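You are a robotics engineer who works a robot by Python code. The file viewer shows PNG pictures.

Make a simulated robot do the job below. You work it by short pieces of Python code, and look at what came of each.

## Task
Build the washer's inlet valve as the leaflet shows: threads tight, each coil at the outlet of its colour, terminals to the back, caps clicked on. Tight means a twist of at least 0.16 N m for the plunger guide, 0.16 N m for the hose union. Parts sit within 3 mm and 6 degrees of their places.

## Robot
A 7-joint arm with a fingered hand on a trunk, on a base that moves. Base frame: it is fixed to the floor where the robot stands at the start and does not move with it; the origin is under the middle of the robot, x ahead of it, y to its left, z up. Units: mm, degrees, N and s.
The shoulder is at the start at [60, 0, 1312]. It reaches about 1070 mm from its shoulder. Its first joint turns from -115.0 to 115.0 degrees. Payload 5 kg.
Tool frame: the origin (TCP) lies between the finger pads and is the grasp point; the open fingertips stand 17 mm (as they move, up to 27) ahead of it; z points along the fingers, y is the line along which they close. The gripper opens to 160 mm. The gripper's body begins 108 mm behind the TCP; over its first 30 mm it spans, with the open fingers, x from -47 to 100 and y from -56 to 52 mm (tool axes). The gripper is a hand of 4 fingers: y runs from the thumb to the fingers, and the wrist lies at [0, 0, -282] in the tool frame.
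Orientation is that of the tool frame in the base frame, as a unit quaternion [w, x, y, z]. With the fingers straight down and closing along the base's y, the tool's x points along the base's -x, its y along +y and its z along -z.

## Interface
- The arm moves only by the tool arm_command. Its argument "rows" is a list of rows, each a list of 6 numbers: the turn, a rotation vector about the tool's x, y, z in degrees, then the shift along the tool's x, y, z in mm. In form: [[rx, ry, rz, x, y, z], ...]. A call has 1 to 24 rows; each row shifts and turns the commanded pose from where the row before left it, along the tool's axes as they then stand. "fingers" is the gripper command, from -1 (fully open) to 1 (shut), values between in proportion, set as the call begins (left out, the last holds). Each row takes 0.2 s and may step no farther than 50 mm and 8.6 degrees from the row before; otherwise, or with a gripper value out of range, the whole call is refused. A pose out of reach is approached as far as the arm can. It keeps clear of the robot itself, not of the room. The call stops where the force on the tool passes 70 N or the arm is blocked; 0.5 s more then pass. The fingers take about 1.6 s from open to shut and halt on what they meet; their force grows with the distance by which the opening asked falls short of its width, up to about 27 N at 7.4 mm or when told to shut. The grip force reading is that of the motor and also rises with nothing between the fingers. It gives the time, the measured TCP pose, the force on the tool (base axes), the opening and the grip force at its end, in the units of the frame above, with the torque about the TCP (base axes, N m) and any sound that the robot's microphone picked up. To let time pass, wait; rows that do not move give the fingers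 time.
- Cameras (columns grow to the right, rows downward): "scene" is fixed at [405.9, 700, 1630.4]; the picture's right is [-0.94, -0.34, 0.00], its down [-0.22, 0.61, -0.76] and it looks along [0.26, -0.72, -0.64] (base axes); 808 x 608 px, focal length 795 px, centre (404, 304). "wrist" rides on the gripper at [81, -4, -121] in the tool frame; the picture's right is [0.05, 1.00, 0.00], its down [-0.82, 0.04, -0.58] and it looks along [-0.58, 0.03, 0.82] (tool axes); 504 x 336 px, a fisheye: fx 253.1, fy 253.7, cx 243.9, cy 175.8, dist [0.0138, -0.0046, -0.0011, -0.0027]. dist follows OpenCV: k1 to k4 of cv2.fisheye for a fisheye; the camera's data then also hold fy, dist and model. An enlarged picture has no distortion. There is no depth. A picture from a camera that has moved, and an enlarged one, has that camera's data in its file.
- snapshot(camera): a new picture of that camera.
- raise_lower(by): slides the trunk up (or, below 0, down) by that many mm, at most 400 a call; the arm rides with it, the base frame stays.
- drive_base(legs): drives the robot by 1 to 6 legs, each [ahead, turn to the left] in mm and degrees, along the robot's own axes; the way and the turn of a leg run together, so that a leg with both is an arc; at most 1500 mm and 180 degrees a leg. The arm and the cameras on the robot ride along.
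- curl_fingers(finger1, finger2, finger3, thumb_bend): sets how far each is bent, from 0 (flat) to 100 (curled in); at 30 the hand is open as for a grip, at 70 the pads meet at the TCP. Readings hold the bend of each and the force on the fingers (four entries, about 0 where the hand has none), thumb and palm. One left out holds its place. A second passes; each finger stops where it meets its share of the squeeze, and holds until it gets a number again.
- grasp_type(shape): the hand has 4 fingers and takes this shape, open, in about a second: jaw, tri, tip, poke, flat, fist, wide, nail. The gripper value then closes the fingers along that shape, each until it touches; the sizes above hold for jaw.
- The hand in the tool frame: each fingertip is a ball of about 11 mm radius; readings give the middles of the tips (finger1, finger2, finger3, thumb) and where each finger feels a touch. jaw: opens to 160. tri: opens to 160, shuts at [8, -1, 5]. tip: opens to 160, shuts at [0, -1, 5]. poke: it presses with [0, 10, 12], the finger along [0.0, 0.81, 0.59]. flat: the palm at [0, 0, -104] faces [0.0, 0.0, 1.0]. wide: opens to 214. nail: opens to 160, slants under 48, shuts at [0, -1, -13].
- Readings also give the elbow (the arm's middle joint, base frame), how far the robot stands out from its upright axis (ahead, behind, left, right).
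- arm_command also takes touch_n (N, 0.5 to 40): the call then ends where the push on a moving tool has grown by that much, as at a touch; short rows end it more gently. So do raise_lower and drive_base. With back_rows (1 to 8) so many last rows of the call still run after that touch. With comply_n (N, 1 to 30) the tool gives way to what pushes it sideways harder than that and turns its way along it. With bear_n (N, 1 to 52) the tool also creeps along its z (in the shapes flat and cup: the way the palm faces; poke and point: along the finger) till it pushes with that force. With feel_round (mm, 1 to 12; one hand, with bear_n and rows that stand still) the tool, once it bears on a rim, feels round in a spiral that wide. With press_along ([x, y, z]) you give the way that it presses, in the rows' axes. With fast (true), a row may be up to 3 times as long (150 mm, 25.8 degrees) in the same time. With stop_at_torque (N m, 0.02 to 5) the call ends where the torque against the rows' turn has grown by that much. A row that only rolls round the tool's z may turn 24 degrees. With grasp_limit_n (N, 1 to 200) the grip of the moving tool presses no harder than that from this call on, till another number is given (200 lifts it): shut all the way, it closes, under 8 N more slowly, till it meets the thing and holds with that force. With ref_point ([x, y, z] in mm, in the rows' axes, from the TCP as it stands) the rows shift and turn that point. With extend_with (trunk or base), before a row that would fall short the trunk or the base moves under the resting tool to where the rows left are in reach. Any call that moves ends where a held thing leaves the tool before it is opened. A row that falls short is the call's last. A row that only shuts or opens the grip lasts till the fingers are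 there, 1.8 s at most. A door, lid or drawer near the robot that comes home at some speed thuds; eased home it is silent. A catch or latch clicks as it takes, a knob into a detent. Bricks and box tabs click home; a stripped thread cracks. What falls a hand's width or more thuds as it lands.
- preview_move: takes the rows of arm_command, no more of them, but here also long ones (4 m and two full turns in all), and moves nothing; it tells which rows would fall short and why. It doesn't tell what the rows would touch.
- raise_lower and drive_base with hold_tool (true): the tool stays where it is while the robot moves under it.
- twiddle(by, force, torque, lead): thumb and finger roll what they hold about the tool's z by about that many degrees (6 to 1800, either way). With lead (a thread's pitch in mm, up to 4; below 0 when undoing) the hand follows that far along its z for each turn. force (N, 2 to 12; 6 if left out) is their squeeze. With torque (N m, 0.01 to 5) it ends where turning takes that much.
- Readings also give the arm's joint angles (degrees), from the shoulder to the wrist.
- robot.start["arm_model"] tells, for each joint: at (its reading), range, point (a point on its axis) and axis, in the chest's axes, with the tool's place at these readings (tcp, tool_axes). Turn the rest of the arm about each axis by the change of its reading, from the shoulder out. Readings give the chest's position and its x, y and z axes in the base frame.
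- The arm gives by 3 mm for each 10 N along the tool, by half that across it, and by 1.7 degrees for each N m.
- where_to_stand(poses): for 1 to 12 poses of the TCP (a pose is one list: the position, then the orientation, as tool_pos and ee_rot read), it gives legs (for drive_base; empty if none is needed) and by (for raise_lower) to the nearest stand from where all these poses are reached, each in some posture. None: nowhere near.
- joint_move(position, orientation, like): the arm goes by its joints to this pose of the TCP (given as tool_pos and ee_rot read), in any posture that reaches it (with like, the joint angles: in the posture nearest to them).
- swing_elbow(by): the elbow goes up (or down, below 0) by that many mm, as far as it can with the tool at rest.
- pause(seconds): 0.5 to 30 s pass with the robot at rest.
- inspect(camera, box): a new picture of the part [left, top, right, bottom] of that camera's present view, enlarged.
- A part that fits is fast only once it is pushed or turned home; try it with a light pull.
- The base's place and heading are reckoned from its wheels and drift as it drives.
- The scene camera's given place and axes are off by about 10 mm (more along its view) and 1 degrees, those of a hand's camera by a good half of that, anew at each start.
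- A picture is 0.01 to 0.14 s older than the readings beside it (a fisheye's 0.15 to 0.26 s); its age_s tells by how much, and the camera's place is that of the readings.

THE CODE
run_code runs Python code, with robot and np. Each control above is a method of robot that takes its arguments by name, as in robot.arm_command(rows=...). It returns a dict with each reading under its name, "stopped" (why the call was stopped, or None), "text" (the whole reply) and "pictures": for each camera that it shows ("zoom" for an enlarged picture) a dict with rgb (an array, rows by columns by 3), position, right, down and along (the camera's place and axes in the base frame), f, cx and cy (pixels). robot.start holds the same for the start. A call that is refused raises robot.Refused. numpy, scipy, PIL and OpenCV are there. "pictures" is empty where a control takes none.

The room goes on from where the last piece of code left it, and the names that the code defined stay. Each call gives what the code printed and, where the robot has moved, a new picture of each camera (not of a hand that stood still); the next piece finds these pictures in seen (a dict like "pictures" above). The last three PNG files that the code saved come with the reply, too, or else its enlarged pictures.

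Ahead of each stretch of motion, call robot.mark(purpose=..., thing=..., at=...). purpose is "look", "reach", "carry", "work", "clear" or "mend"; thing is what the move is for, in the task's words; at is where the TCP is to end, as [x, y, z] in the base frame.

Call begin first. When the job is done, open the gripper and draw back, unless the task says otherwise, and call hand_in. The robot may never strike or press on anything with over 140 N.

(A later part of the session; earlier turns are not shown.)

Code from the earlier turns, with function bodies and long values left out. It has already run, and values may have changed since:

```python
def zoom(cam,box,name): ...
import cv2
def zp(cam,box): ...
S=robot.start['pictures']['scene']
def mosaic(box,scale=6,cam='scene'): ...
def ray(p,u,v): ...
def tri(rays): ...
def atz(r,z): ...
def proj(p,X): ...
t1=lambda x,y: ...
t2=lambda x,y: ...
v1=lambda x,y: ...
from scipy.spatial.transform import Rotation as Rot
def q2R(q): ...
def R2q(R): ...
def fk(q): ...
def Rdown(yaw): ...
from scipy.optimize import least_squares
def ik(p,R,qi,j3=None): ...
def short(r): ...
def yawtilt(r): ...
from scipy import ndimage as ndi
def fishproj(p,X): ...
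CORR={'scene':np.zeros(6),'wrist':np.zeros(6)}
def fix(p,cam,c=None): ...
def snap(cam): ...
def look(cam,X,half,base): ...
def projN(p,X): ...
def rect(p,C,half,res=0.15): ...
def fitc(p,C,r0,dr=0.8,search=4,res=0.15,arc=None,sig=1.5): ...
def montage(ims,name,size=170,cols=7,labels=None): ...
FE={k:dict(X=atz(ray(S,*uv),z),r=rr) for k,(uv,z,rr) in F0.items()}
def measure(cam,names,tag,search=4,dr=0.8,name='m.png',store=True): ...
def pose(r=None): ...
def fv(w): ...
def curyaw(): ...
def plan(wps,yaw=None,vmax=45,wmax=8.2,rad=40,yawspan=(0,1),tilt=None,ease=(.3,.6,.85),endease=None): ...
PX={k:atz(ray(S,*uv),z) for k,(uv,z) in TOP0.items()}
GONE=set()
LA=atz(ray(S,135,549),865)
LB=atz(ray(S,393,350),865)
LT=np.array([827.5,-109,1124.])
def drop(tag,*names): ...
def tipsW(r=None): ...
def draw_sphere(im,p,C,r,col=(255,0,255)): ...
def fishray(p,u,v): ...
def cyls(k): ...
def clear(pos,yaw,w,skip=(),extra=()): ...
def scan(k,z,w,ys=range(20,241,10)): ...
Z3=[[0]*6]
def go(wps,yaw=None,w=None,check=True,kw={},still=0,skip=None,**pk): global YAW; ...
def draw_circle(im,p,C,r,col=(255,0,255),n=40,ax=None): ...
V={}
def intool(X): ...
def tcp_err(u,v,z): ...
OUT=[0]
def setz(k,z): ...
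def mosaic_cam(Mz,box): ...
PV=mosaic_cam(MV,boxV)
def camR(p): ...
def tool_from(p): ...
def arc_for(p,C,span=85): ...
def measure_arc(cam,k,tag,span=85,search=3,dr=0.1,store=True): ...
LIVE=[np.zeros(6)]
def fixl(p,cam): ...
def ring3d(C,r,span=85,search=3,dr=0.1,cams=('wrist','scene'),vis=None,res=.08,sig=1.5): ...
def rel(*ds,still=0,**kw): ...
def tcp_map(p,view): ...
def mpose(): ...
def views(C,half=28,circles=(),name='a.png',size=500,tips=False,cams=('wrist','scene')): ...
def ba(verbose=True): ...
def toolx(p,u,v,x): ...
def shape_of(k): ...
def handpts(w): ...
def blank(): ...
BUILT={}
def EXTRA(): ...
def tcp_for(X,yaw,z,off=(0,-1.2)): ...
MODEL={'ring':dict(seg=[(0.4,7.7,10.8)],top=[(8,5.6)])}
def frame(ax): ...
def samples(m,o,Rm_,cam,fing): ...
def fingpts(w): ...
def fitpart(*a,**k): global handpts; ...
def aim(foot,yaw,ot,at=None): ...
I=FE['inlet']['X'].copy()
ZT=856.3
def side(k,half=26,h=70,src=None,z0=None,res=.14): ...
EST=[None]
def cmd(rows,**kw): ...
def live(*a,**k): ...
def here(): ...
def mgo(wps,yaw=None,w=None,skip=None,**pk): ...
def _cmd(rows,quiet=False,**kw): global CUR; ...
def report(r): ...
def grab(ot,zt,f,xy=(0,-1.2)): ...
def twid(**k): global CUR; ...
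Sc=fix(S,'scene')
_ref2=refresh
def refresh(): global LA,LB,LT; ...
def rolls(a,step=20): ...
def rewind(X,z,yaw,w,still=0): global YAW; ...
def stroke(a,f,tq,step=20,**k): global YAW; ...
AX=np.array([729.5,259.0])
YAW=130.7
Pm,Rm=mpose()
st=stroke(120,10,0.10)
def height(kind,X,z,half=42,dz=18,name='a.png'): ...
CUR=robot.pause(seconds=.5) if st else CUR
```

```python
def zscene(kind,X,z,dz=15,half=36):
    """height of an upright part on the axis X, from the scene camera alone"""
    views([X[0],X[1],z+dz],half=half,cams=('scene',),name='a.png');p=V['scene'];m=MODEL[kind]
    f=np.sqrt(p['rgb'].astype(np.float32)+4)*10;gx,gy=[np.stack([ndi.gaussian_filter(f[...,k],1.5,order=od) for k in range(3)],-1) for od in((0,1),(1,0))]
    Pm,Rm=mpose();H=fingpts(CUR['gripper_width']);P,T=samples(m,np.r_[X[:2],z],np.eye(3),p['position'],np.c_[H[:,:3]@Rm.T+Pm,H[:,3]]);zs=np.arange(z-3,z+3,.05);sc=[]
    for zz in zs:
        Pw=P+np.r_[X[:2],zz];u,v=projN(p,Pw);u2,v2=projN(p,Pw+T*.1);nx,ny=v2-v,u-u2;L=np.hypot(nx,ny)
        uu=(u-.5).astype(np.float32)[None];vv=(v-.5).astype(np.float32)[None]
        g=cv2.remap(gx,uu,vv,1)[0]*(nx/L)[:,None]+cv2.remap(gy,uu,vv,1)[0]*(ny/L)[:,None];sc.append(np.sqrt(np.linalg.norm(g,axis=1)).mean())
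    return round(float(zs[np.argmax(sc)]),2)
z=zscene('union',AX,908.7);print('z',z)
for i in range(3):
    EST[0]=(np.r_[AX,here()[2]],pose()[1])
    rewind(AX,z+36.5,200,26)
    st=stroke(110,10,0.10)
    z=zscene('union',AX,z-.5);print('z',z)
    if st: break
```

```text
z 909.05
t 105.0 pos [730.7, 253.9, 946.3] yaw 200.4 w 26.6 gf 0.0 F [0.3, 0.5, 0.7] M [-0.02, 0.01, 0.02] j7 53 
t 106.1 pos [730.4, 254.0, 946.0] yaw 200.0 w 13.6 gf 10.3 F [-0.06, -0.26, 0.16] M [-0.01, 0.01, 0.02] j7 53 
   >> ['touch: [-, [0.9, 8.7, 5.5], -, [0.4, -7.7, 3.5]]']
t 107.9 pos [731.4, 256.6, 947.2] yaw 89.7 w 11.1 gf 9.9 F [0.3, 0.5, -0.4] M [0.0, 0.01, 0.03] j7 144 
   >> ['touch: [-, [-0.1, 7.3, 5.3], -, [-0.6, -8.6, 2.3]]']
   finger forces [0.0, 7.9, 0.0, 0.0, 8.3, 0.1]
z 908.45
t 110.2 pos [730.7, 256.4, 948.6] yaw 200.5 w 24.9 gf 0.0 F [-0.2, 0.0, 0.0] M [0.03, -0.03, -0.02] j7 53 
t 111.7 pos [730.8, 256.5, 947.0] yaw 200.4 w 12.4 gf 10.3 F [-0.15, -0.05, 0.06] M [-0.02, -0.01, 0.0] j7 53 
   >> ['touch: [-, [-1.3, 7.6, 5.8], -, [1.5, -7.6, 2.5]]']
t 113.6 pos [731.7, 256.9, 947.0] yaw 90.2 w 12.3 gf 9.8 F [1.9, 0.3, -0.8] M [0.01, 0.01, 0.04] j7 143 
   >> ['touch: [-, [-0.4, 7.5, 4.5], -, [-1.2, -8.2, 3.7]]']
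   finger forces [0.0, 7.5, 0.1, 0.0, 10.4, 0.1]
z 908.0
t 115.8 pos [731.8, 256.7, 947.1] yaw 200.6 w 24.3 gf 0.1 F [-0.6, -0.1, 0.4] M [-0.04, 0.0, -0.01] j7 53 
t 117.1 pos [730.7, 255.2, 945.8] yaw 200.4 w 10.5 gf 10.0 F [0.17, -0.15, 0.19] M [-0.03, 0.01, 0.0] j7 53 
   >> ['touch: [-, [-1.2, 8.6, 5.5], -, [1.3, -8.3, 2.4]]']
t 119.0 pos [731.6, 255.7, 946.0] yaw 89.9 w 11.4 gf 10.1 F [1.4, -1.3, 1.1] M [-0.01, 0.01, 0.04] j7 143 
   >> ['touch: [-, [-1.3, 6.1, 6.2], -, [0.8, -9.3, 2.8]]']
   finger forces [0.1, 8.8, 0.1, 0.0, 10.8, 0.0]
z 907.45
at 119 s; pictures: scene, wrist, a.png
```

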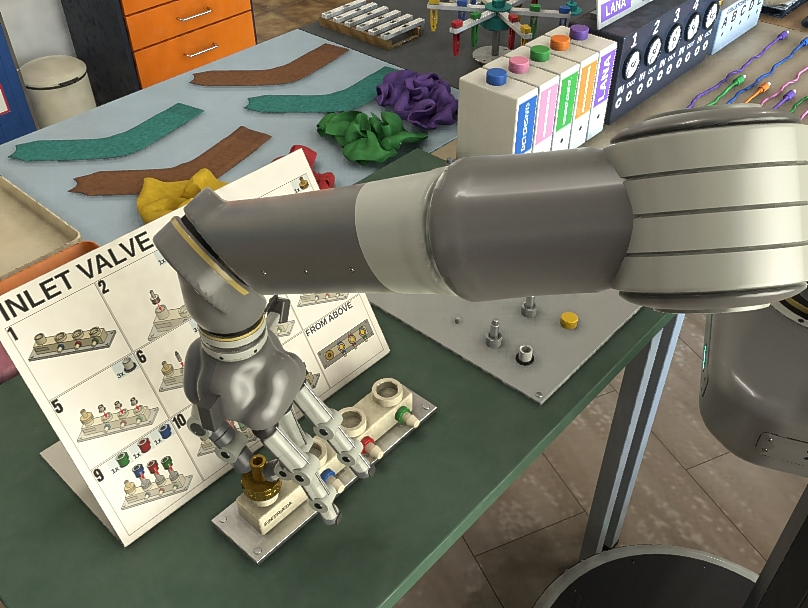

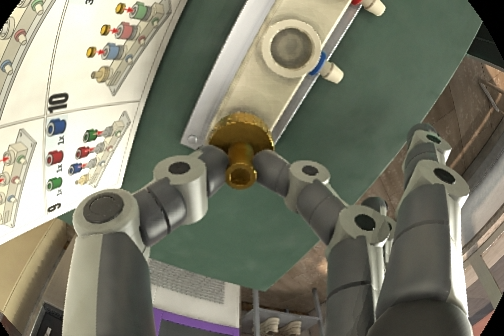

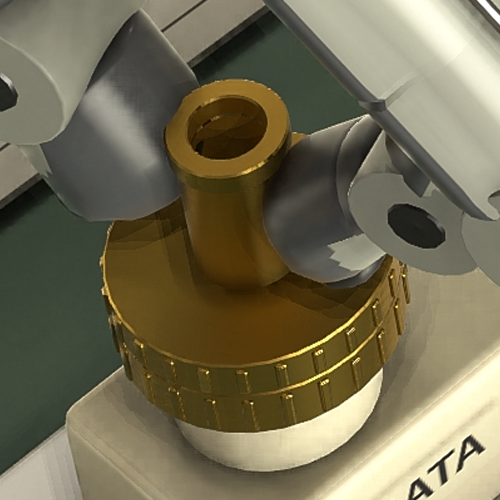

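```python
def rewind2(dz,yaw,w,still=0):
    """open and roll back to yaw, following the thread down by dz"""
    global YAW
    y0=curyaw();y0+=360*round((YAW-y0)/360)
    cmd([[0,0,0,0,0,dz]]+Z3*2+rolls(y0-yaw,23)+Z3*still,fingers=fv(w));YAW=yaw
for i in range(3):
    rewind2(1.0 if i==0 else .5,200,26)
    st=stroke(110,10,0.10)
    z=zscene('union',AX,z-.5);print('z',z)
    if st: break
```

```text
t 121.2 pos [730.7, 255.5, 945.6] yaw 200.5 w 25.0 gf 0.1 F [0.4, 0.8, -0.2] M [0.01, 0.0, 0.02] j7 52 
t 122.7 pos [730.1, 253.7, 944.5] yaw 200.1 w 12.2 gf 10.0 F [-0.03, -0.22, 0.27] M [-0.04, -0.01, -0.02] j7 53 
   >> ['touch: [-, [2.6, 7.7, 6.0], -, [0.7, -7.8, 2.8]]']
t 124.6 pos [729.9, 256.6, 943.9] yaw 90.0 w 12.1 gf 4.1 F [0.6, 0.2, -0.2] M [0.01, 0.07, 0.04] j7 143 
   >> ['touch: [-, [0.1, 6.7, 5.8], -, [-0.7, -8.3, 2.5]]']
   finger forces [0.0, 8.8, 0.0, 0.1, 8.1, 0.1]
z 906.95
t 127.7 pos [730.5, 254.8, 944.9] yaw 200.6 w 26.3 gf 0.1 F [-0.8, 0.0, -0.4] M [-0.01, 0.01, -0.01] j7 53 
t 129.2 pos [729.6, 254.3, 944.8] yaw 200.3 w 13.3 gf 9.8 F [0.17, -0.65, -0.18] M [0.0, -0.01, 0.01] j7 53 
   >> ['touch: [-, [0.2, 8.3, 5.7], -, [1.4, -8.4, 2.4]]']
t 131.2 pos [731.8, 256.5, 944.7] yaw 90.2 w 12.9 gf 10.4 F [-1.8, -1.0, 1.0] M [-0.01, 0.06, 0.0] j7 143 
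   >> ['touch: [-, [1.0, 7.0, 5.9], -, [-0.2, -7.8, 1.8]]']
   finger forces [0.0, 8.5, 0.0, 0.0, 7.3, 0.1]
z 906.45
t 135.0 pos [729.1, 254.9, 945.2] yaw 200.1 w 26.6 gf 0.1 F [-0.2, 0.5, 0.4] M [-0.07, -0.03, 0.02] j7 53 
t 136.5 pos [730.0, 255.1, 944.1] yaw 200.1 w 11.7 gf 9.6 F [0.15, -0.48, -0.16] M [-0.02, 0.01, 0.03] j7 53 
   >> ['touch: [-, [-0.4, 6.9, 6.1], -, [1.1, -8.2, 3.0]]']
t 138.5 pos [730.8, 256.3, 943.5] yaw 90.0 w 11.9 gf 10.1 F [1.1, 0.4, -0.1] M [0.04, 0.02, 0.02] j7 143 
   >> ['touch: [-, [-0.7, 6.3, 5.4], -, [0.9, -8.9, 2.5]]']
   finger forces [0.1, 8.5, 0.0, 0.1, 10.2, 0.0]
z 905.9
at 139 s; pictures: scene, wrist, a.png
```

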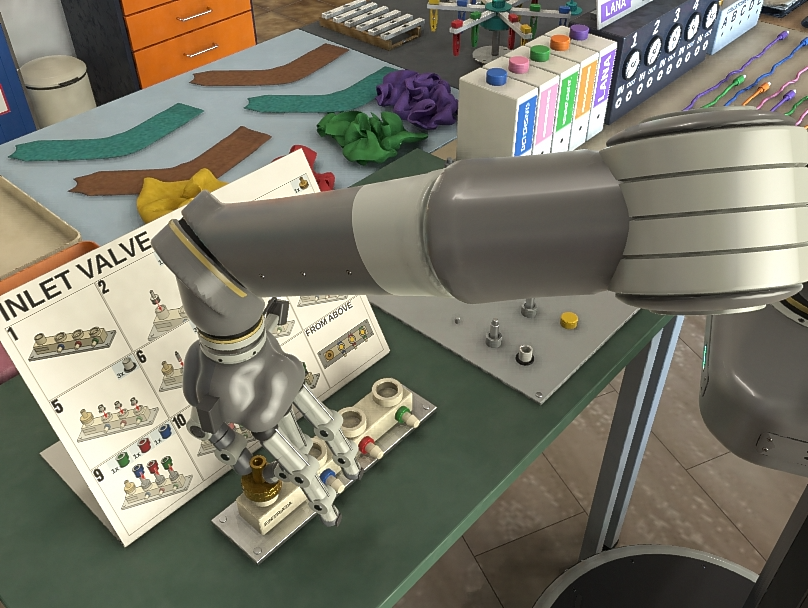

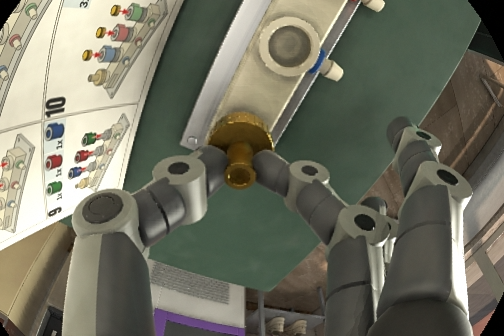

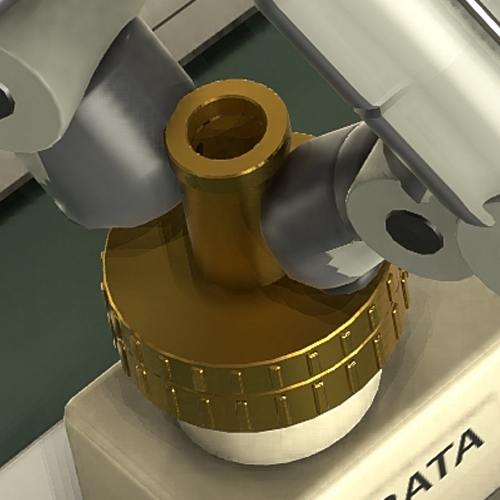

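```python
for i in range(3):
    rewind2(.5,200,26);z0=z
    st=stroke(110,10,0.10)
    z=zscene('union',AX,z-.3);print('z',z)
    if st or z0-z<.3: break
```

```text
t 141.8 pos [730.3, 256.3, 943.5] yaw 200.1 w 25.5 gf 0.0 F [0.7, -0.1, -0.5] M [0.02, 0.01, -0.01] j7 53 
t 142.9 pos [730.3, 255.9, 943.1] yaw 200.0 w 11.7 gf 9.3 F [-0.1, -0.06, 0.19] M [0.03, -0.02, 0.01] j7 53 
   >> ['touch: [-, [1.5, 8.5, 6.8], -, [1.2, -8.4, 4.1]]']
t 144.8 pos [730.1, 262.1, 944.4] yaw 90.2 w 11.7 gf 9.9 F [-0.5, 9.9, 0.2] M [0.05, 0.03, 0.09] j7 143 
   >> ['touch: [-, [3.9, 6.7, 5.2], -, [4.5, -9.0, 2.2]]']
   finger forces [0.0, 6.5, 0.1, 0.1, 10.6, 0.0]
z 905.8
at 145 s; pictures: scene, wrist, a.png
```

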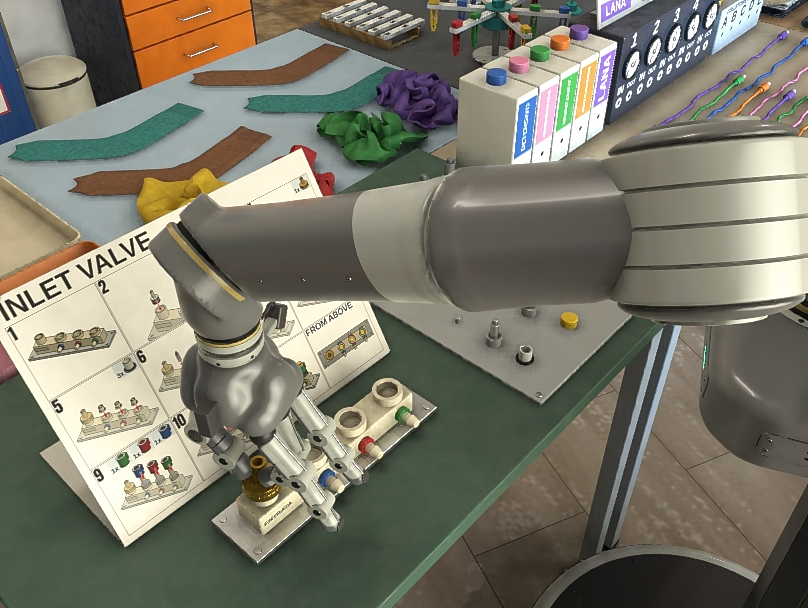

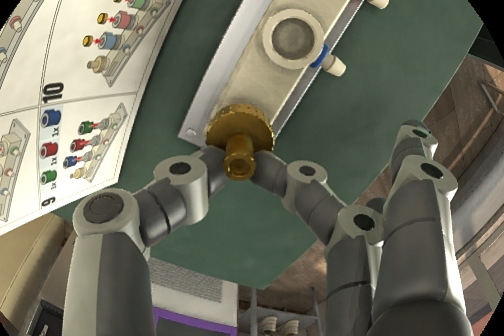

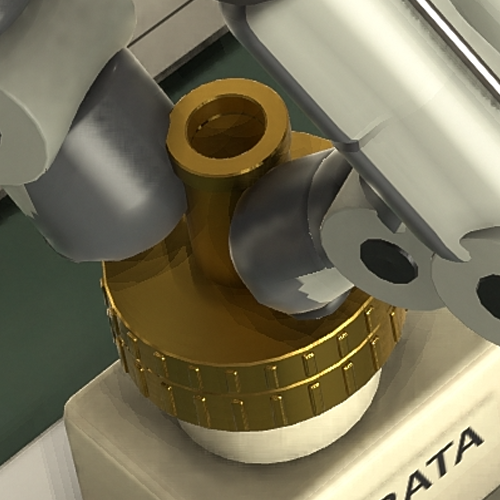

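```python
cmd(Z3*2,fingers=fv(56))
EST[0]=None;live(['sb','sr'])
mgo([np.r_[AX,920.5]],yaw=118,vmax=8,still=3,yawspan=(0,.9))
live(['sb','sr']);HELD=height('union',AX,905.8,half=46,dz=12)
print(clear(here(),118,56,(),[e for e in EXTRA() if not e[0].startswith('inlet')]))
```

```text
t 147.9 pos [730.8, 265.3, 942.3] yaw 89.8 w 55.3 gf 0.0 F [0.38, 0.75, 0.27] M [0.02, -0.01, 0.0] j7 144 
live [1.6 1.1 0.3] {'sb': 0.0} tcp [728.2 267.9 941.8] minus reading [-2.6  2.6 -0.5]
t 150.1 pos [731.0, 246.6, 921.7] yaw 118.2 w 55.3 gf 0.1 F [0.17, -0.27, -0.2] M [0.03, -0.01, -0.01] j7 118 
live [-0.5  0.7 -0.1] {'sb': 0.1, 'sr': 0.1} tcp [730.3 248.6 921.2] minus reading [-0.7  2.  -0.5]
   minus commanded [  0.7 -10.3   0.7]
union foot [729.32 258.92 905.96] lean deg [-0.3  0.3] | in tool [-9.6 -4.  15.2] axis [ 0. -0. -1.] score 3.32 [368, 380]
(12, 'sb')
at 150 s; pictures: scene, wrist, a.png
```

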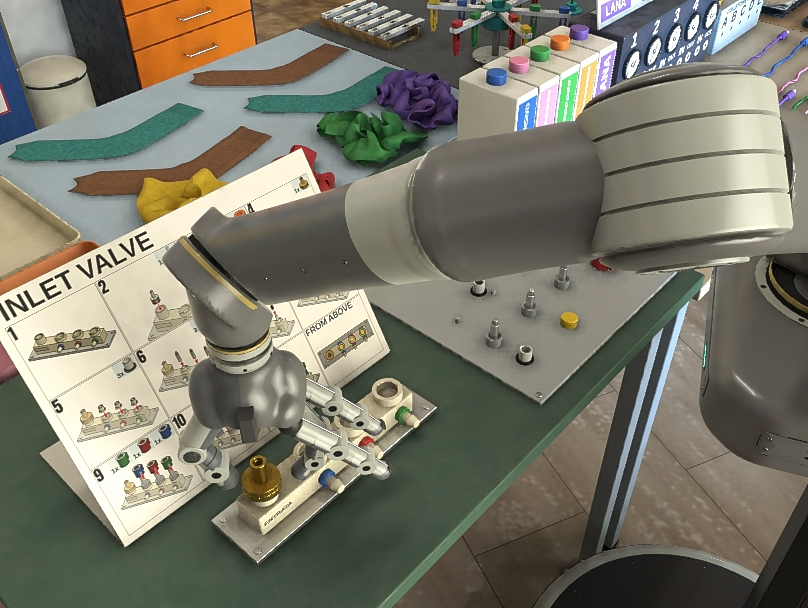

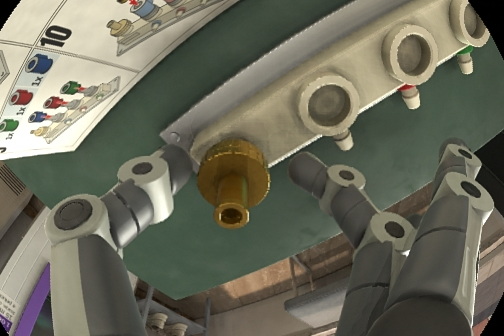

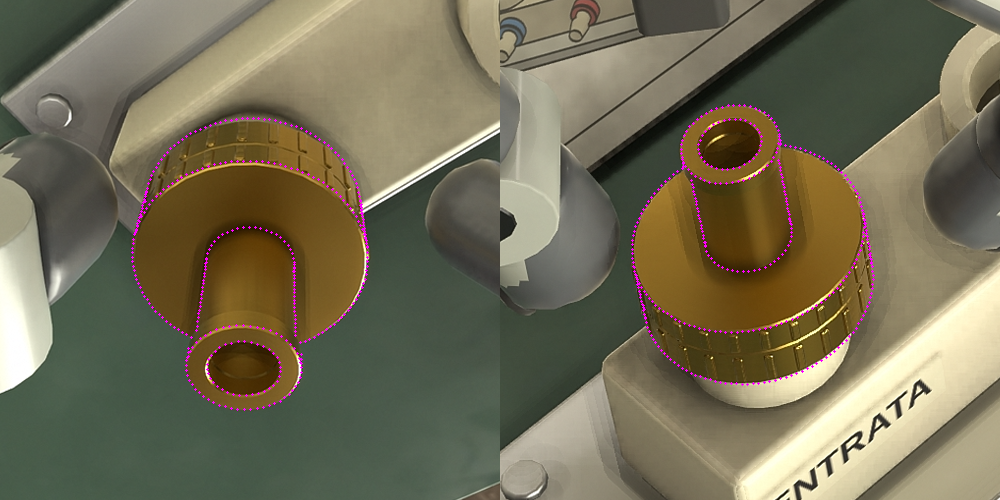

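```python
def cmdoff():
    """commanded pose minus reading, from the preview's fingertips"""
    r=robot.preview_move(rows=Z3);T=np.array([v for k,v in r.items() if k.startswith('fingertips at')][0])
    return (T-tipsW()).mean(0)
print('commanded - reading',cmdoff().round(1))
cmd([[0,0,0,-4.6,-2,0.2],[0,0,0,-4.6,-2,0.2]]+Z3*3)
print('commanded - reading',cmdoff().round(1))
live(['sb','sr']);HELD=height('union',AX,905.8,half=46,dz=12)
```

```text
commanded - reading [ 0.8  0.3 -0. ]
t 151.2 pos [729.3, 257.1, 921.6] yaw 118.2 w 55.3 gf 0.1 F [-0.17, 0.12, -0.03] M [0.01, 0.02, 0.01] j7 120 
commanded - reading [ 1.5 -0.2 -0.4]
live [-0.6  0.9 -0. ] {'sb': 0.1, 'sr': 0.1} tcp [728.5 259.7 920.2] minus reading [-0.8  2.6 -1.4]
   minus commanded [-1.   1.  -0.6]
union foot [729.24 258.88 906.07] lean deg [-0.1  0.5] | in tool [ 0.9 -0.3 14.1] axis [-0.001 -0.002 -1.   ] score 3.31 [365, 380]
at 151 s; pictures: scene, wrist, a.png
```

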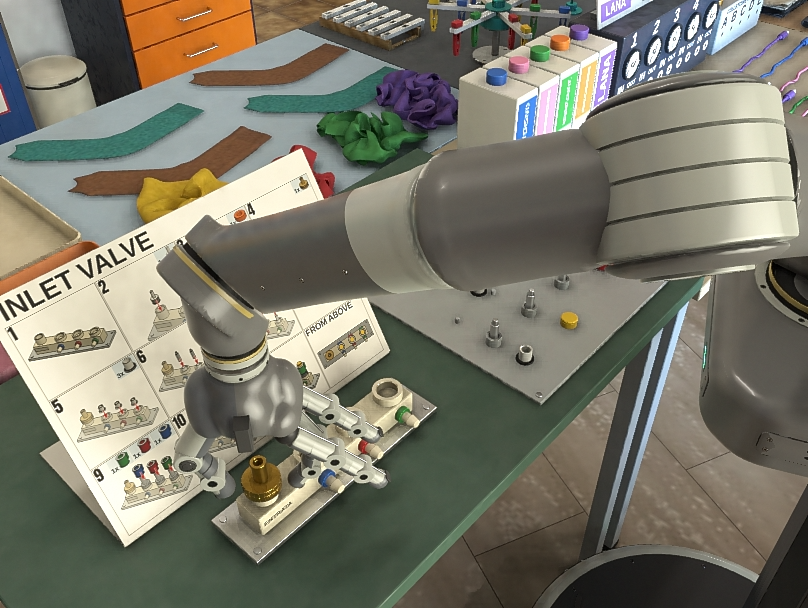

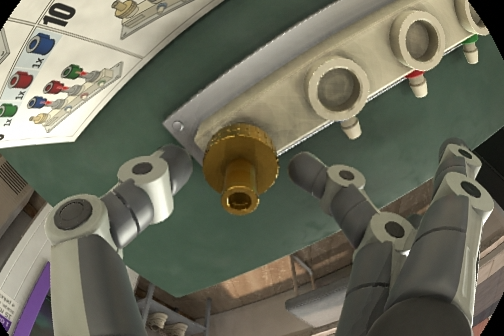

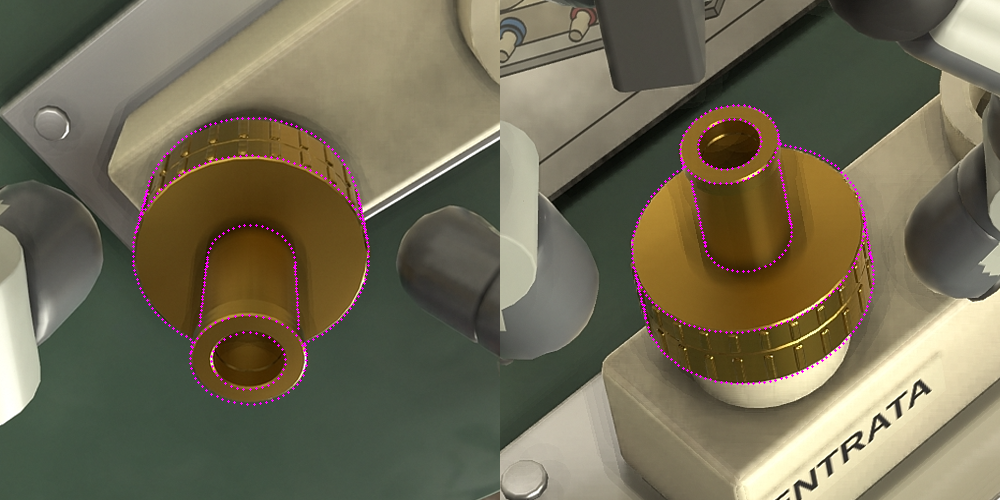

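```python
cmd(Z3,fingers=1,grasp_limit_n=18);print(CUR['finger forces'])
cmd([[0,0,2,0,0,0]]*20,stop_at_torque=0.22);print(CUR['finger forces'],CUR['fingertips'])
CUR=robot.pause(seconds=.5);report(CUR);YAW=curyaw()
print('z',zscene('union',AX,905.8))
```

```text
t 152.9 pos [729.1, 256.9, 921.2] yaw 118.2 w 36.1 gf 17.5 F [-0.09, -0.11, -0.01] M [-0.03, 0.0, 0.05] j7 119 
   >> ['touch: [-, [-0.7, 19.5, 6.3], -, [1.2, -21.3, 3.8]]']
[0.0, 16.1, 0.0, 0.0, 15.5, 0.0]
t 159.3 pos [730.7, 261.1, 920.8] yaw 89.9 w 35.7 gf 17.6 F [0.4, 2.7, 1.2] M [0.03, 0.08, 0.22] j7 144 STOP stopped in row 16: the torque grew by the amount asked; the commanded pose is now the measured one
   >> ['touch: [-, [2.5, 20.0, 6.5], -, [3.5, -21.3, 4.9]]']
[0.0, 14.9, 0.0, 0.0, 17.1, 0.0] [[29.9, 95.9, 4.2], [-0.6, 27.2, 6.0], [-30.0, 94.9, 3.9], [0.1, -29.8, 2.7]]
t 159.8 pos [730.7, 261.1, 920.9] yaw 89.8 w 35.7 gf 18.1 F [0.6, 4.47, -0.13] M [0.04, 0.06, 0.17] j7 144 
   >> ['touch: [-, [1.1, 20.1, 6.4], -, [2.5, -21.3, 3.6]]']
z 905.75
at 160 s; pictures: scene, wrist, a.png
```

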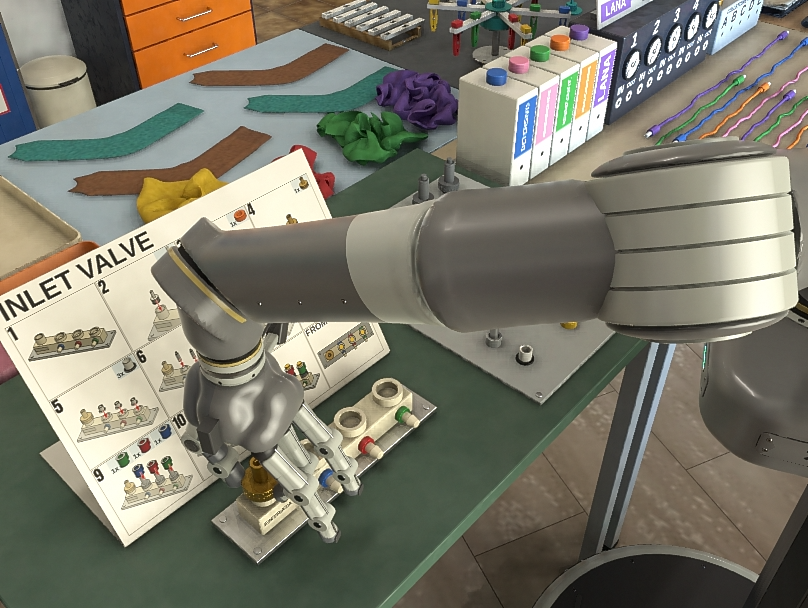

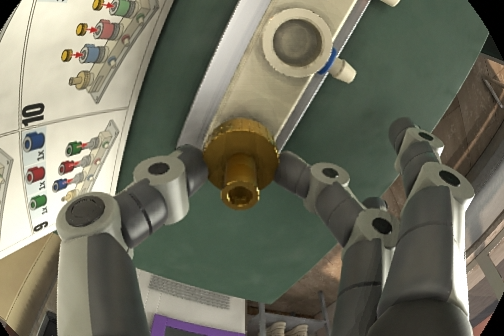

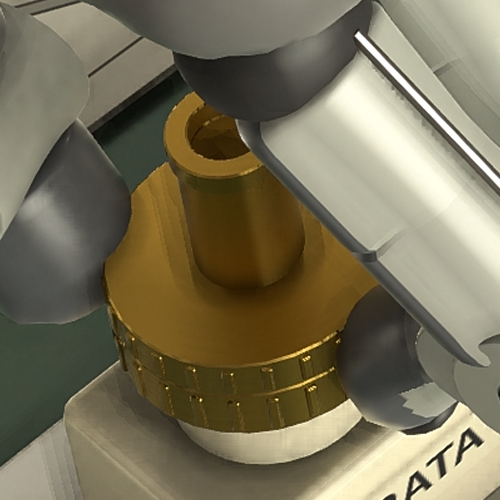

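```python
cmd([[0,0,2,0,0,0]]*3+Z3,stop_at_torque=0.1);print(CUR['finger forces'])
CUR=robot.pause(seconds=.5);report(CUR);YAW=curyaw();blank()
```

```text
t 161.3 pos [731.7, 263.4, 921.3] yaw 84.3 w 35.6 gf 17.9 F [0.4, 3.1, 0.2] M [0.02, 0.14, 0.2] j7 149 STOP stopped in row 4: the torque grew by the amount asked; the commanded pose is now the measured one
   >> ['touch: [-, [0.9, 19.7, 5.8], -, [4.0, -20.5, 2.4]]']
[0.0, 15.3, 0.0, 0.1, 16.9, 0.1]
t 161.9 pos [731.7, 263.4, 921.3] yaw 84.3 w 35.6 gf 18.0 F [-0.13, 3.39, -0.17] M [0.01, 0.08, 0.23] j7 149 
   >> ['touch: [-, [0.9, 19.7, 5.9], -, [4.3, -21.7, 3.4]]']
at 162 s; pictures: scene, wrist, n.png
```

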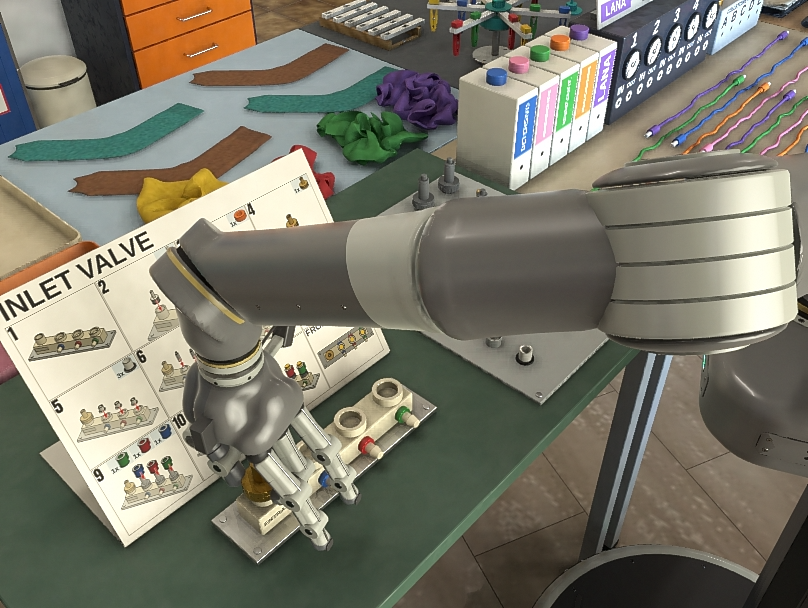

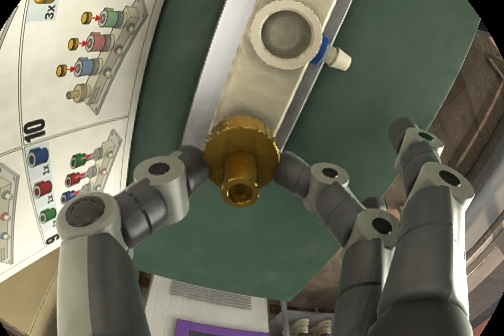

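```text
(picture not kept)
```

```python
robot.mark(purpose='clear',thing='hose union',at=[725,250,985])
cmd(Z3*2,fingers=fv(56));EST[0]=None
BUILT['inlet']=[(21.3,7),(9,34)]
pc=fix(PV,'scene');vv=[]
for k in('sb','sr','sg'):
    C=FE[k]['X'];a=arc_for(pc,C,55)
    c,rr,sc,vis=fitc(pc,C-[0,0,11],13.2,.4,4,arc=(a[0]+180,a[1]+180),res=.1);vv.append(vis)
    d=c-pc['position'];t=((C-pc['position'])[:2]@d[:2])/(d[:2]@d[:2]);print(k,'floor z',(pc['position']+d*t).round(1),round(rr,2))
montage(vv,'m.png',size=200)
OUT[0]=2
for k in('diaA','diaB','diaC'): scan(k,ZT+22.3,28,range(60,200,10))
for k in('sb','sr','sg'): print(k,[(y,)+clear(np.r_[FE[k]['X'][:2],921.5],y,26,(),[e for e in EXTRA() if e[0]!=k]) for y in range(90,200,15)])
```

```text
t 163.3 pos [730.3, 260.8, 920.4] yaw 83.8 w 55.6 gf 0.0 F [-0.02, 1.02, -0.43] M [0.01, 0.04, -0.03] j7 150 
sb floor z [702.5 194.6 891.3] 13.3
sr floor z [677.6 134.8 891.4] 13.4
sg floor z [652.7  75.  891.3] 13.55
diaA 60:-5plB 70:3peg1 80:0peg1 90:-6plB 100:-11plA 110:-1peg1 120:0peg1 130:-11plA 140:-12blue 150:-12blue 160:-11blue 170:-11blue 180:-12blue 190:-12blue
diaB 60:11spA 70:16spA 80:13capA 90:14capA 100:14g3 110:15g2 120:-2g2 130:-13g2 140:-13g2 150:-6g2 160:-11g2 170:-13g2 180:-11g2 190:3g2
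diaC 60:-6plC 70:-8plC 80:-6plC 90:0plC 100:7plC 110:14plC 120:10capC 130:-5capC 140:-5capC 150:0capC 160:1capC 170:-13plB 180:-5capC 190:10capC
sb [(90, 31, 'inlet+'), (105, 23, 'inlet+'), (120, 15, 'inlet+'), (135, 7, 'sg'), (150, 1, 'inlet+'), (165, 1, 'inlet+'), (180, 7, 'sg'), (195, 15, 'inlet+')]
sr [(90, 31, 'sb'), (105, 25, 'sb'), (120, 19, 'sb'), (135, 14, 'sg'), (150, 13, 'sb'), (165, 13, 'sb'), (180, 14, 'sg'), (195, 15, 'leaflet')]
sg [(90, 31, 'sr'), (105, 25, 'sr'), (120, 19, 'sr'), (135, 15, 'sr'), (150, 13, 'sr'), (165, 13, 'sr'), (180, 15, 'sr'), (195, 14, 'leaflet')]
at 163 s; pictures: scene, wrist, m.png
```

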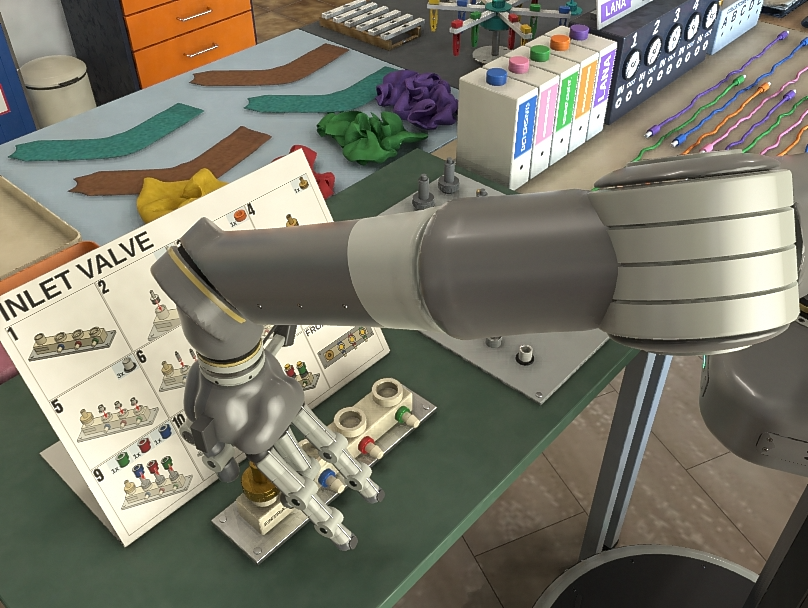

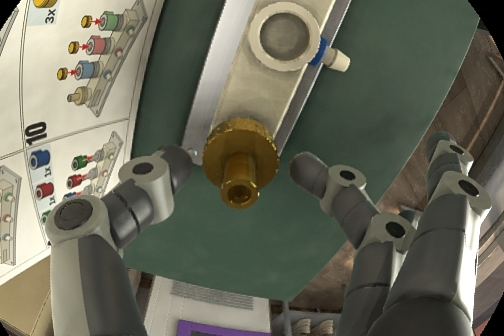

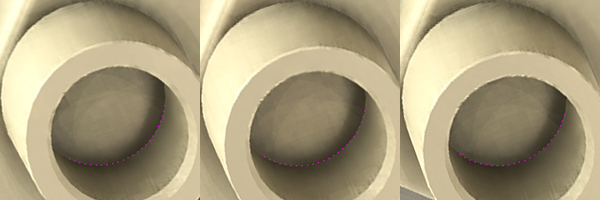

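```python
OFFS={'valve':np.array([-.6,2.6,-.9]),'tray':np.array([.5,1.7,-.7])}
def roff(p): return OFFS['valve' if p[1]>0 else 'tray']
def mgo(wps,yaw=None,w=None,skip=None,**pk):
    """way points in the map; starts from the commanded pose"""
    co=cmdoff();P=[np.array(q,float) for q in wps];off=roff(P[-1])+co
    wr=[q-off for q in P]
    if skip is not None:
        pk2={a:b for a,b in pk.items() if a not in('kw','still','check')}
        rows,y1,path=plan(wr,yaw,**pk2)
        ww=CUR['gripper_width'] if w is None else max(w,CUR['gripper_width'])
        c=min(clear(p+off,y,ww if i<4 or w is None else w,skip,[e for e in EXTRA() if e[0] not in skip])+(i,) for i,(p,y) in enumerate(path));print('clearance',c,'of',len(rows))
        if c[0]<2: raise RuntimeError('clearance')
    r=go(wr,yaw,w,**pk);LIVE[0]=np.zeros(6);EST[0]=(P[-1],pose()[1]);return r
def here(): return pose()[0]+cmdoff()+roff(pose()[0])
def near_tray(k): return [n for n in FE if n not in GONE and n!=k and FE[n]['X'][1]<0]
def reach(k,kind,yaw,zt,w,via,thing,rad=None,half=30,skip=(),**pk):
    T=tcp_for(PX[k],yaw,ZT+zt);robot.mark(purpose='reach',thing=thing,at=T.round(1).tolist());OUT[0]=0
    mgo(list(via)+[np.r_[T[:2],965],T],yaw=yaw,w=w,rad=rad or [40]+[110]*(len(via)-1)+[35],still=3,skip=(k,)+tuple(skip),yawspan=pk.pop('yawspan',(.08,.7)),endease=(.15,.3,.5,.75),**pk)
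    live(near_tray(k));views(np.r_[PX[k][:2],ZT+zt-10],half=half)
    return fitpart(kind,np.r_[PX[k][:2],ZT],dt=.01,dp=2,tries=1200)
P_=here()
H_=reach('diaC','dia',112,22.3,30,[P_+[0,0,65],(620,90,985)],'diaphragm',skip=('inlet','inlet+'))
```

```text
clearance (15, 'plC', 15) of 16
t 167.2 pos [508.4, -83.1, 879.7] yaw 111.9 w 30.8 gf 0.0 F [0.18, 0.4, -0.32] M [-0.03, 0.03, 0.01] j7 60 
live [-0.5 -2.4  0. ] {'capC': 0.0} tcp [508.7 -81.8 876.3] minus reading [ 0.3  1.3 -3.4]
   minus commanded [-1.  -1.5 -2.3]
dia foot [510.82 -80.7  856.06] lean deg [-1.8 -1.1] | in tool [-0.2 -2.3 20.3] axis [ 0.005  0.035 -0.999] score 3.0 [262, 230]
at 167 s; pictures: scene, wrist, a.png
```

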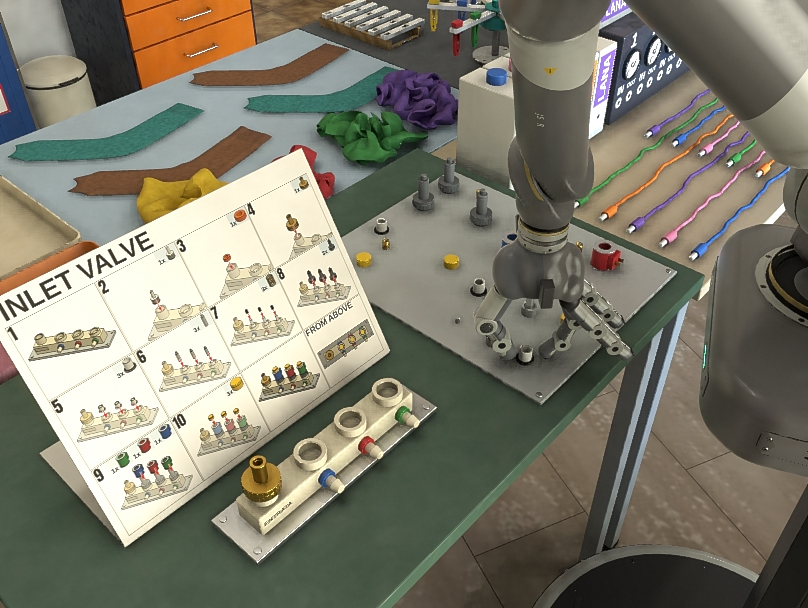

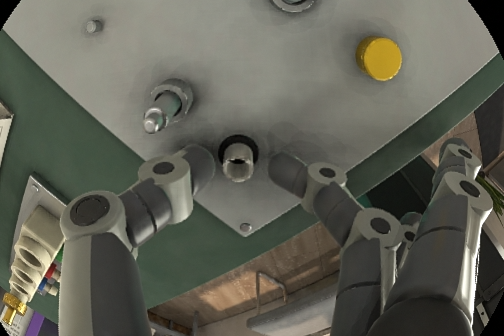

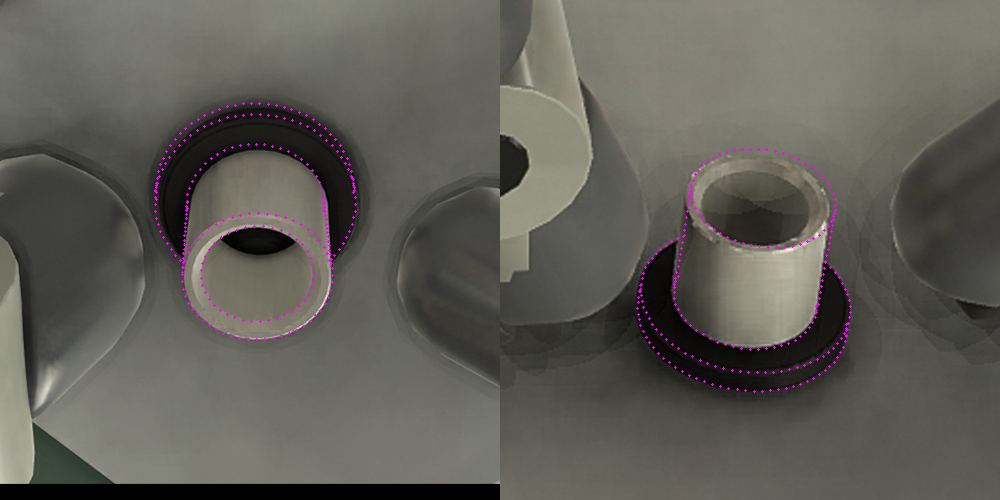

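```python
MODEL['dia']=dict(seg=[(0.3,3.4,12.5),(3.4,19.9,8.35)],top=[(20.1,7.4)])
def live(names=None,search=5,verbose=True,maxd=260,arcs=()):
    base=snap('wrist');cp=fix(base,'wrist');obs=[]
    for k in list(names if names is not None else FE)+list(arcs):
        f=FE[k]
        if k in GONE or np.linalg.norm((f['X']-cp['position'])[:2])>maxd: continue
        uv=fishproj(cp,f['X'])
        if not(14<uv[0]<490 and 12<uv[1]<300): continue
        p=look('wrist',f['X'],f['r']+search+4,base);pc=fix(p,'wrist')
        c,rr,sc,vis=fitc(pc,f['X'],f['r'],.15,search if k not in arcs else 3,arc=arc_for(pc,f['X'],95) if k in arcs else None)
        if sc>=(2.2 if k not in arcs else 1.7): obs.append((k,p,proj(pc,c),sc,c-f['X']))
    Rc=camR(base);prior=Rc.T@(pose()[0]+roff(pose()[0])-tool_from(base)[0])*.6
    v=np.r_[0,0,0,prior]
    def res(v,det=False):
        r=[];q=fix(base,'wrist',CORR['wrist']+v)
        for k,p,uv,sc,_ in obs:
            qq=dict(q,f=p['f'],cx=p['cx'],cy=p['cy']);o,d=ray(qq,*uv);w=FE[k]['X']-o;e=w-d*(w@d)
            r.append(e/(1 if det else (0.15+np.linalg.norm(w)*.0004)/max(-d[2],.3)))
        if det: return {o[0]:round(float(np.linalg.norm(e)),1) for o,e in zip(obs,r)}
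        return np.r_[np.concatenate(r),v[:3]/np.radians(.1),(v[3:]-prior)/.8]
    if obs: v=least_squares(res,v,loss='soft_l1',x_scale=[.002]*3+[1]*3).x
    LIVE[0]=v;Pm,Rm=mpose()
    if verbose: print('live',res(v,True) if obs else 'nothing seen','tcp',Pm.round(1),'minus reading',(Pm-pose()[0]).round(1),'minus aim',(Pm-EST[0][0]).round(1) if EST[0] is not None else '')
    EST[0]=(Pm,Rm)
live(['capC','diaC']);views(np.r_[PX['diaC'][:2],ZT+12],half=30)
H_=fitpart('dia',np.r_[PX['diaC'][:2],ZT],dt=.01,dp=1,tries=1200)
```

```text
live {'capC': 0.1, 'diaC': 0.0} tcp [509.5 -81.5 877.9] minus reading [ 1.1  1.6 -1.8] minus aim [0.8 0.3 1.6]
dia foot [510.63 -80.05 856.7 ] lean deg [-0.1  0.9] | in tool [-0.9 -1.5 21.2] axis [-0.015 -0.006 -1.   ] score 3.09 [264, 270]
at 167 s; pictures: a.png
```

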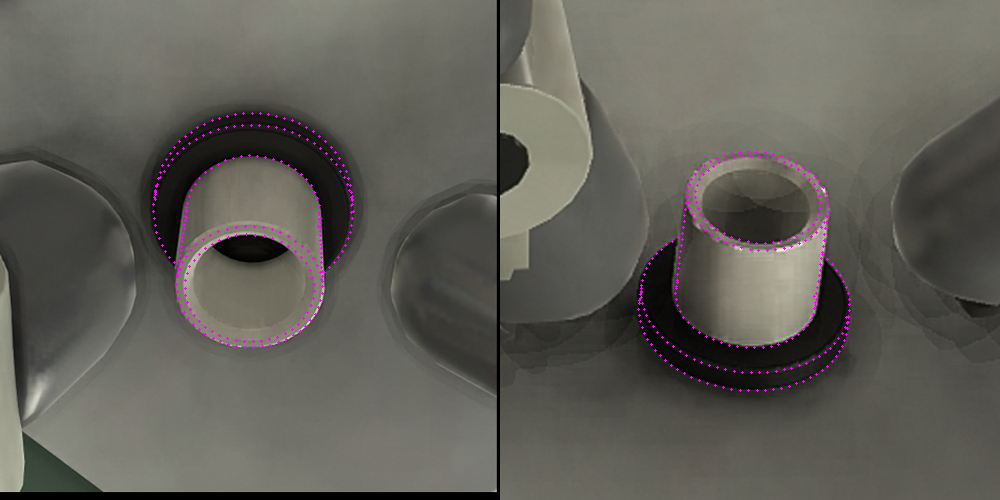

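```python
def grab(ot,zt,f,xy=(0,-1.2),tol=1.3):
    d=[ot[0]-xy[0],ot[1]-xy[1],ot[2]-zt]
    if np.linalg.norm(d)>tol: cmd([[0,0,0]+[float(x) for x in d]])
    cmd(Z3,fingers=1,grasp_limit_n=f);print(CUR['finger forces'])
    t=CUR.get('touch');return t
SOCK=['sb','sr','sg']
def carry(k,kind,s,yaw,zt,zfoot,via,thing,zend,half=32,up=70,dz=8,ot=None,skip=(),**pk):
    GONE.add(k);OUT[0]=2;X=FE[s]['X']
    T,_,_=aim([X[0],X[1],zfoot],yaw,[0,-1.2,zt] if ot is None else ot)
    robot.mark(purpose='carry',thing=thing,at=np.r_[T[:2],zend+zt].round(1).tolist());P_=here();zc=max(P_[2]+up,T[2]+38)
    mgo([np.r_[P_[:2],zc]]+[np.r_[v,zc+5] for v in via]+[np.r_[T[:2],zc],T],yaw=yaw,rad=[30]+[110]*len(via)+[25],still=3,skip=(s,s+'+')+tuple(skip),ease=(.2,.45,.75),endease=(.12,.25,.45,.7),yawspan=pk.pop('yawspan',(.15,.85)),**pk)
    return look_held(kind,s,zt,half,dz)
def look_held(kind,s,zt,half=32,dz=8,dt=.1):
    live([n for n in SOCK if n!=s and not any(b[0]>15 for b in BUILT.get(n,[]))],arcs=[s] if not any(b[0]>15 for b in BUILT.get(s,[])) else []);Pm,Rm=mpose();f=Pm+Rm@[0,-1.2,zt]
    views(f+[0,0,dz],half=half);H=fitpart(kind,f,dt=dt,dp=2.5)
    print('to go',(FE[s]['X']-H[0]).round(1));return H
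grab(H_[2],21.8,7)
HELD=carry('diaC','dia','sb',112,21.6,909,[(590,50)],'diaphragm',899.5)
```

```text
t 168.7 pos [508.4, -83.0, 879.8] yaw 111.9 w 13.5 gf 6.7 F [-0.04, -0.13, 0.0] M [0.0, 0.02, -0.02] j7 60 
   >> ['touch: [-, [-1.0, 9.4, 6.2], -, [1.5, -7.5, 3.6]]']
[0.0, 5.7, 0.0, 0.0, 5.7, 0.0]
clearance (17, 'plC', 0) of 14
t 172.3 pos [702.3, 193.4, 931.5] yaw 112.0 w 13.0 gf 6.8 F [0.0, -0.18, -0.31] M [0.02, 0.0, 0.0] j7 119 
   >> ['touch: [-, [-1.0, 9.6, 5.7], -, [1.7, -7.8, 5.4]]']
live {'sr': 0.5, 'sg': 0.1, 'sb': 2.8} tcp [700.9 195.8 932.2] minus reading [-1.4  2.4  0.7] minus aim [-0.6  1.6  1.6]
dia foot [700.59 196.66 911.48] lean deg [-3.3 -0.8] | in tool [-0.9 -0.  20.7] axis [-0.011  0.06  -0.998] score 3.48 [179, 200]
to go [ 2.1 -2.  -8.4]
at 172 s; pictures: scene, wrist, a.png
```

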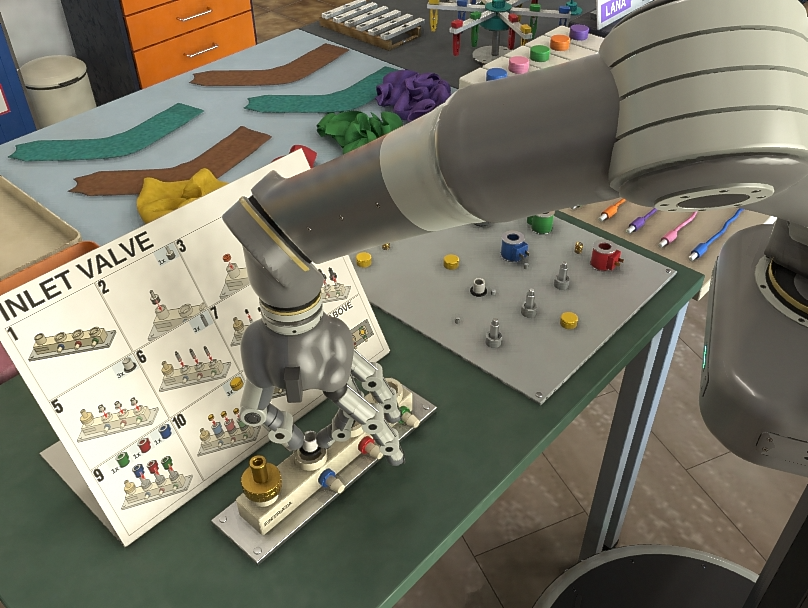

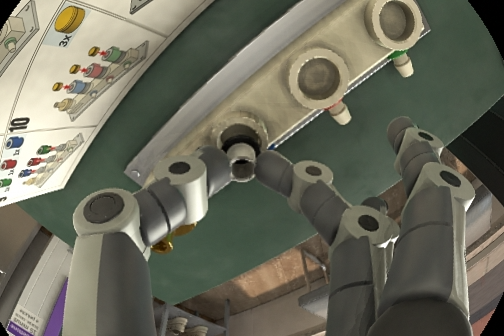

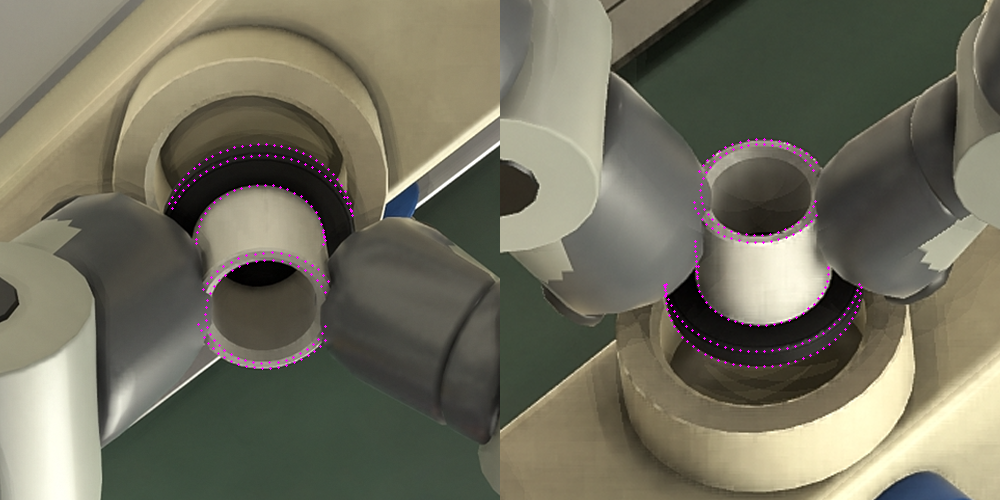

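```python
def look_held(kind,s,zt,half=32,dz=8,dt=.1):
    names=[n for n in SOCK if n!=s and not any(b[0]>15 for b in BUILT.get(n,[]))]
    live(names);Pm,Rm=mpose();f=Pm+Rm@[0,-1.2,zt]
    views(f+[0,0,dz],half=half);H=fitpart(kind,f,dt=dt,dp=2.5)
    print('to go',(FE[s]['X']-H[0]).round(1),'commanded - reading',cmdoff().round(1));return H
def lower(H,X,zend,steps=3,k=.4,touch=2.5,first=None):
    """centre the held part's foot on X in the first rows, then sink it to zend"""
    co=cmdoff();d=np.r_[np.array(X[:2])-H[0][:2],zend-H[0][2]]-k*np.clip(co,-2,2)*[1,1,1]
    n=max(int(np.ceil(abs(d[2])/steps)),3);dz=d[2]/n
    rows=[(d[0]*.7,d[1]*.7,dz*.5),(d[0]*.3,d[1]*.3,dz*.5)]+[(0,0,dz)]*(n-1)
    print('move',d.round(1));return rel(*rows,touch_n=touch,still=3)
HELD=look_held('dia','sb',21)
lower(HELD,FE['sb']['X'],900.3)
HELD=look_held('dia','sb',21)
```

```text
live {'sr': 0.0, 'sg': 0.1} tcp [700.7 195.5 931.2] minus reading [-1.6  2.1 -0.3] minus aim [-0.2 -0.3 -1. ]
dia foot [700.78 196.1  910.76] lean deg [-2.9 -0.6] | in tool [-0.5 -0.3 20.4] axis [-0.011  0.053 -0.999] score 3.49 [182, 197]
to go [ 1.9 -1.4 -7.7] commanded - reading [-0.6 -1.1 -0.8]
move [  2.1  -1.  -10.2]
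t 174.2 pos [704.3, 191.8, 920.6] yaw 112.0 w 13.1 gf 7.5 F [-0.14, -0.21, 1.16] M [0.0, 0.03, 0.0] j7 118 STOP stopped in row 7: the force on the tool changed by as much as was asked; the commanded pose now lies on the row's line, as far along as the tool got
   >> ['touch: [-, [-0.3, 10.2, 8.2], -, [1.0, -7.5, 4.2]]']
live {'sr': 0.0, 'sg': 0.0} tcp [702.9 194.1 919.8] minus reading [-1.4  2.3 -0.8] minus aim 
dia foot [703.02 194.65 899.54] lean deg [-3.2 -0.2] | in tool [-0.4 -0.3 20.3] axis [-0.017  0.057 -0.998] score 3.56 [185, 199]
to go [-0.4  0.   3.6] commanded - reading [-0.1 -0.5 -0.1]
at 174 s; pictures: scene, wrist, a.png
```

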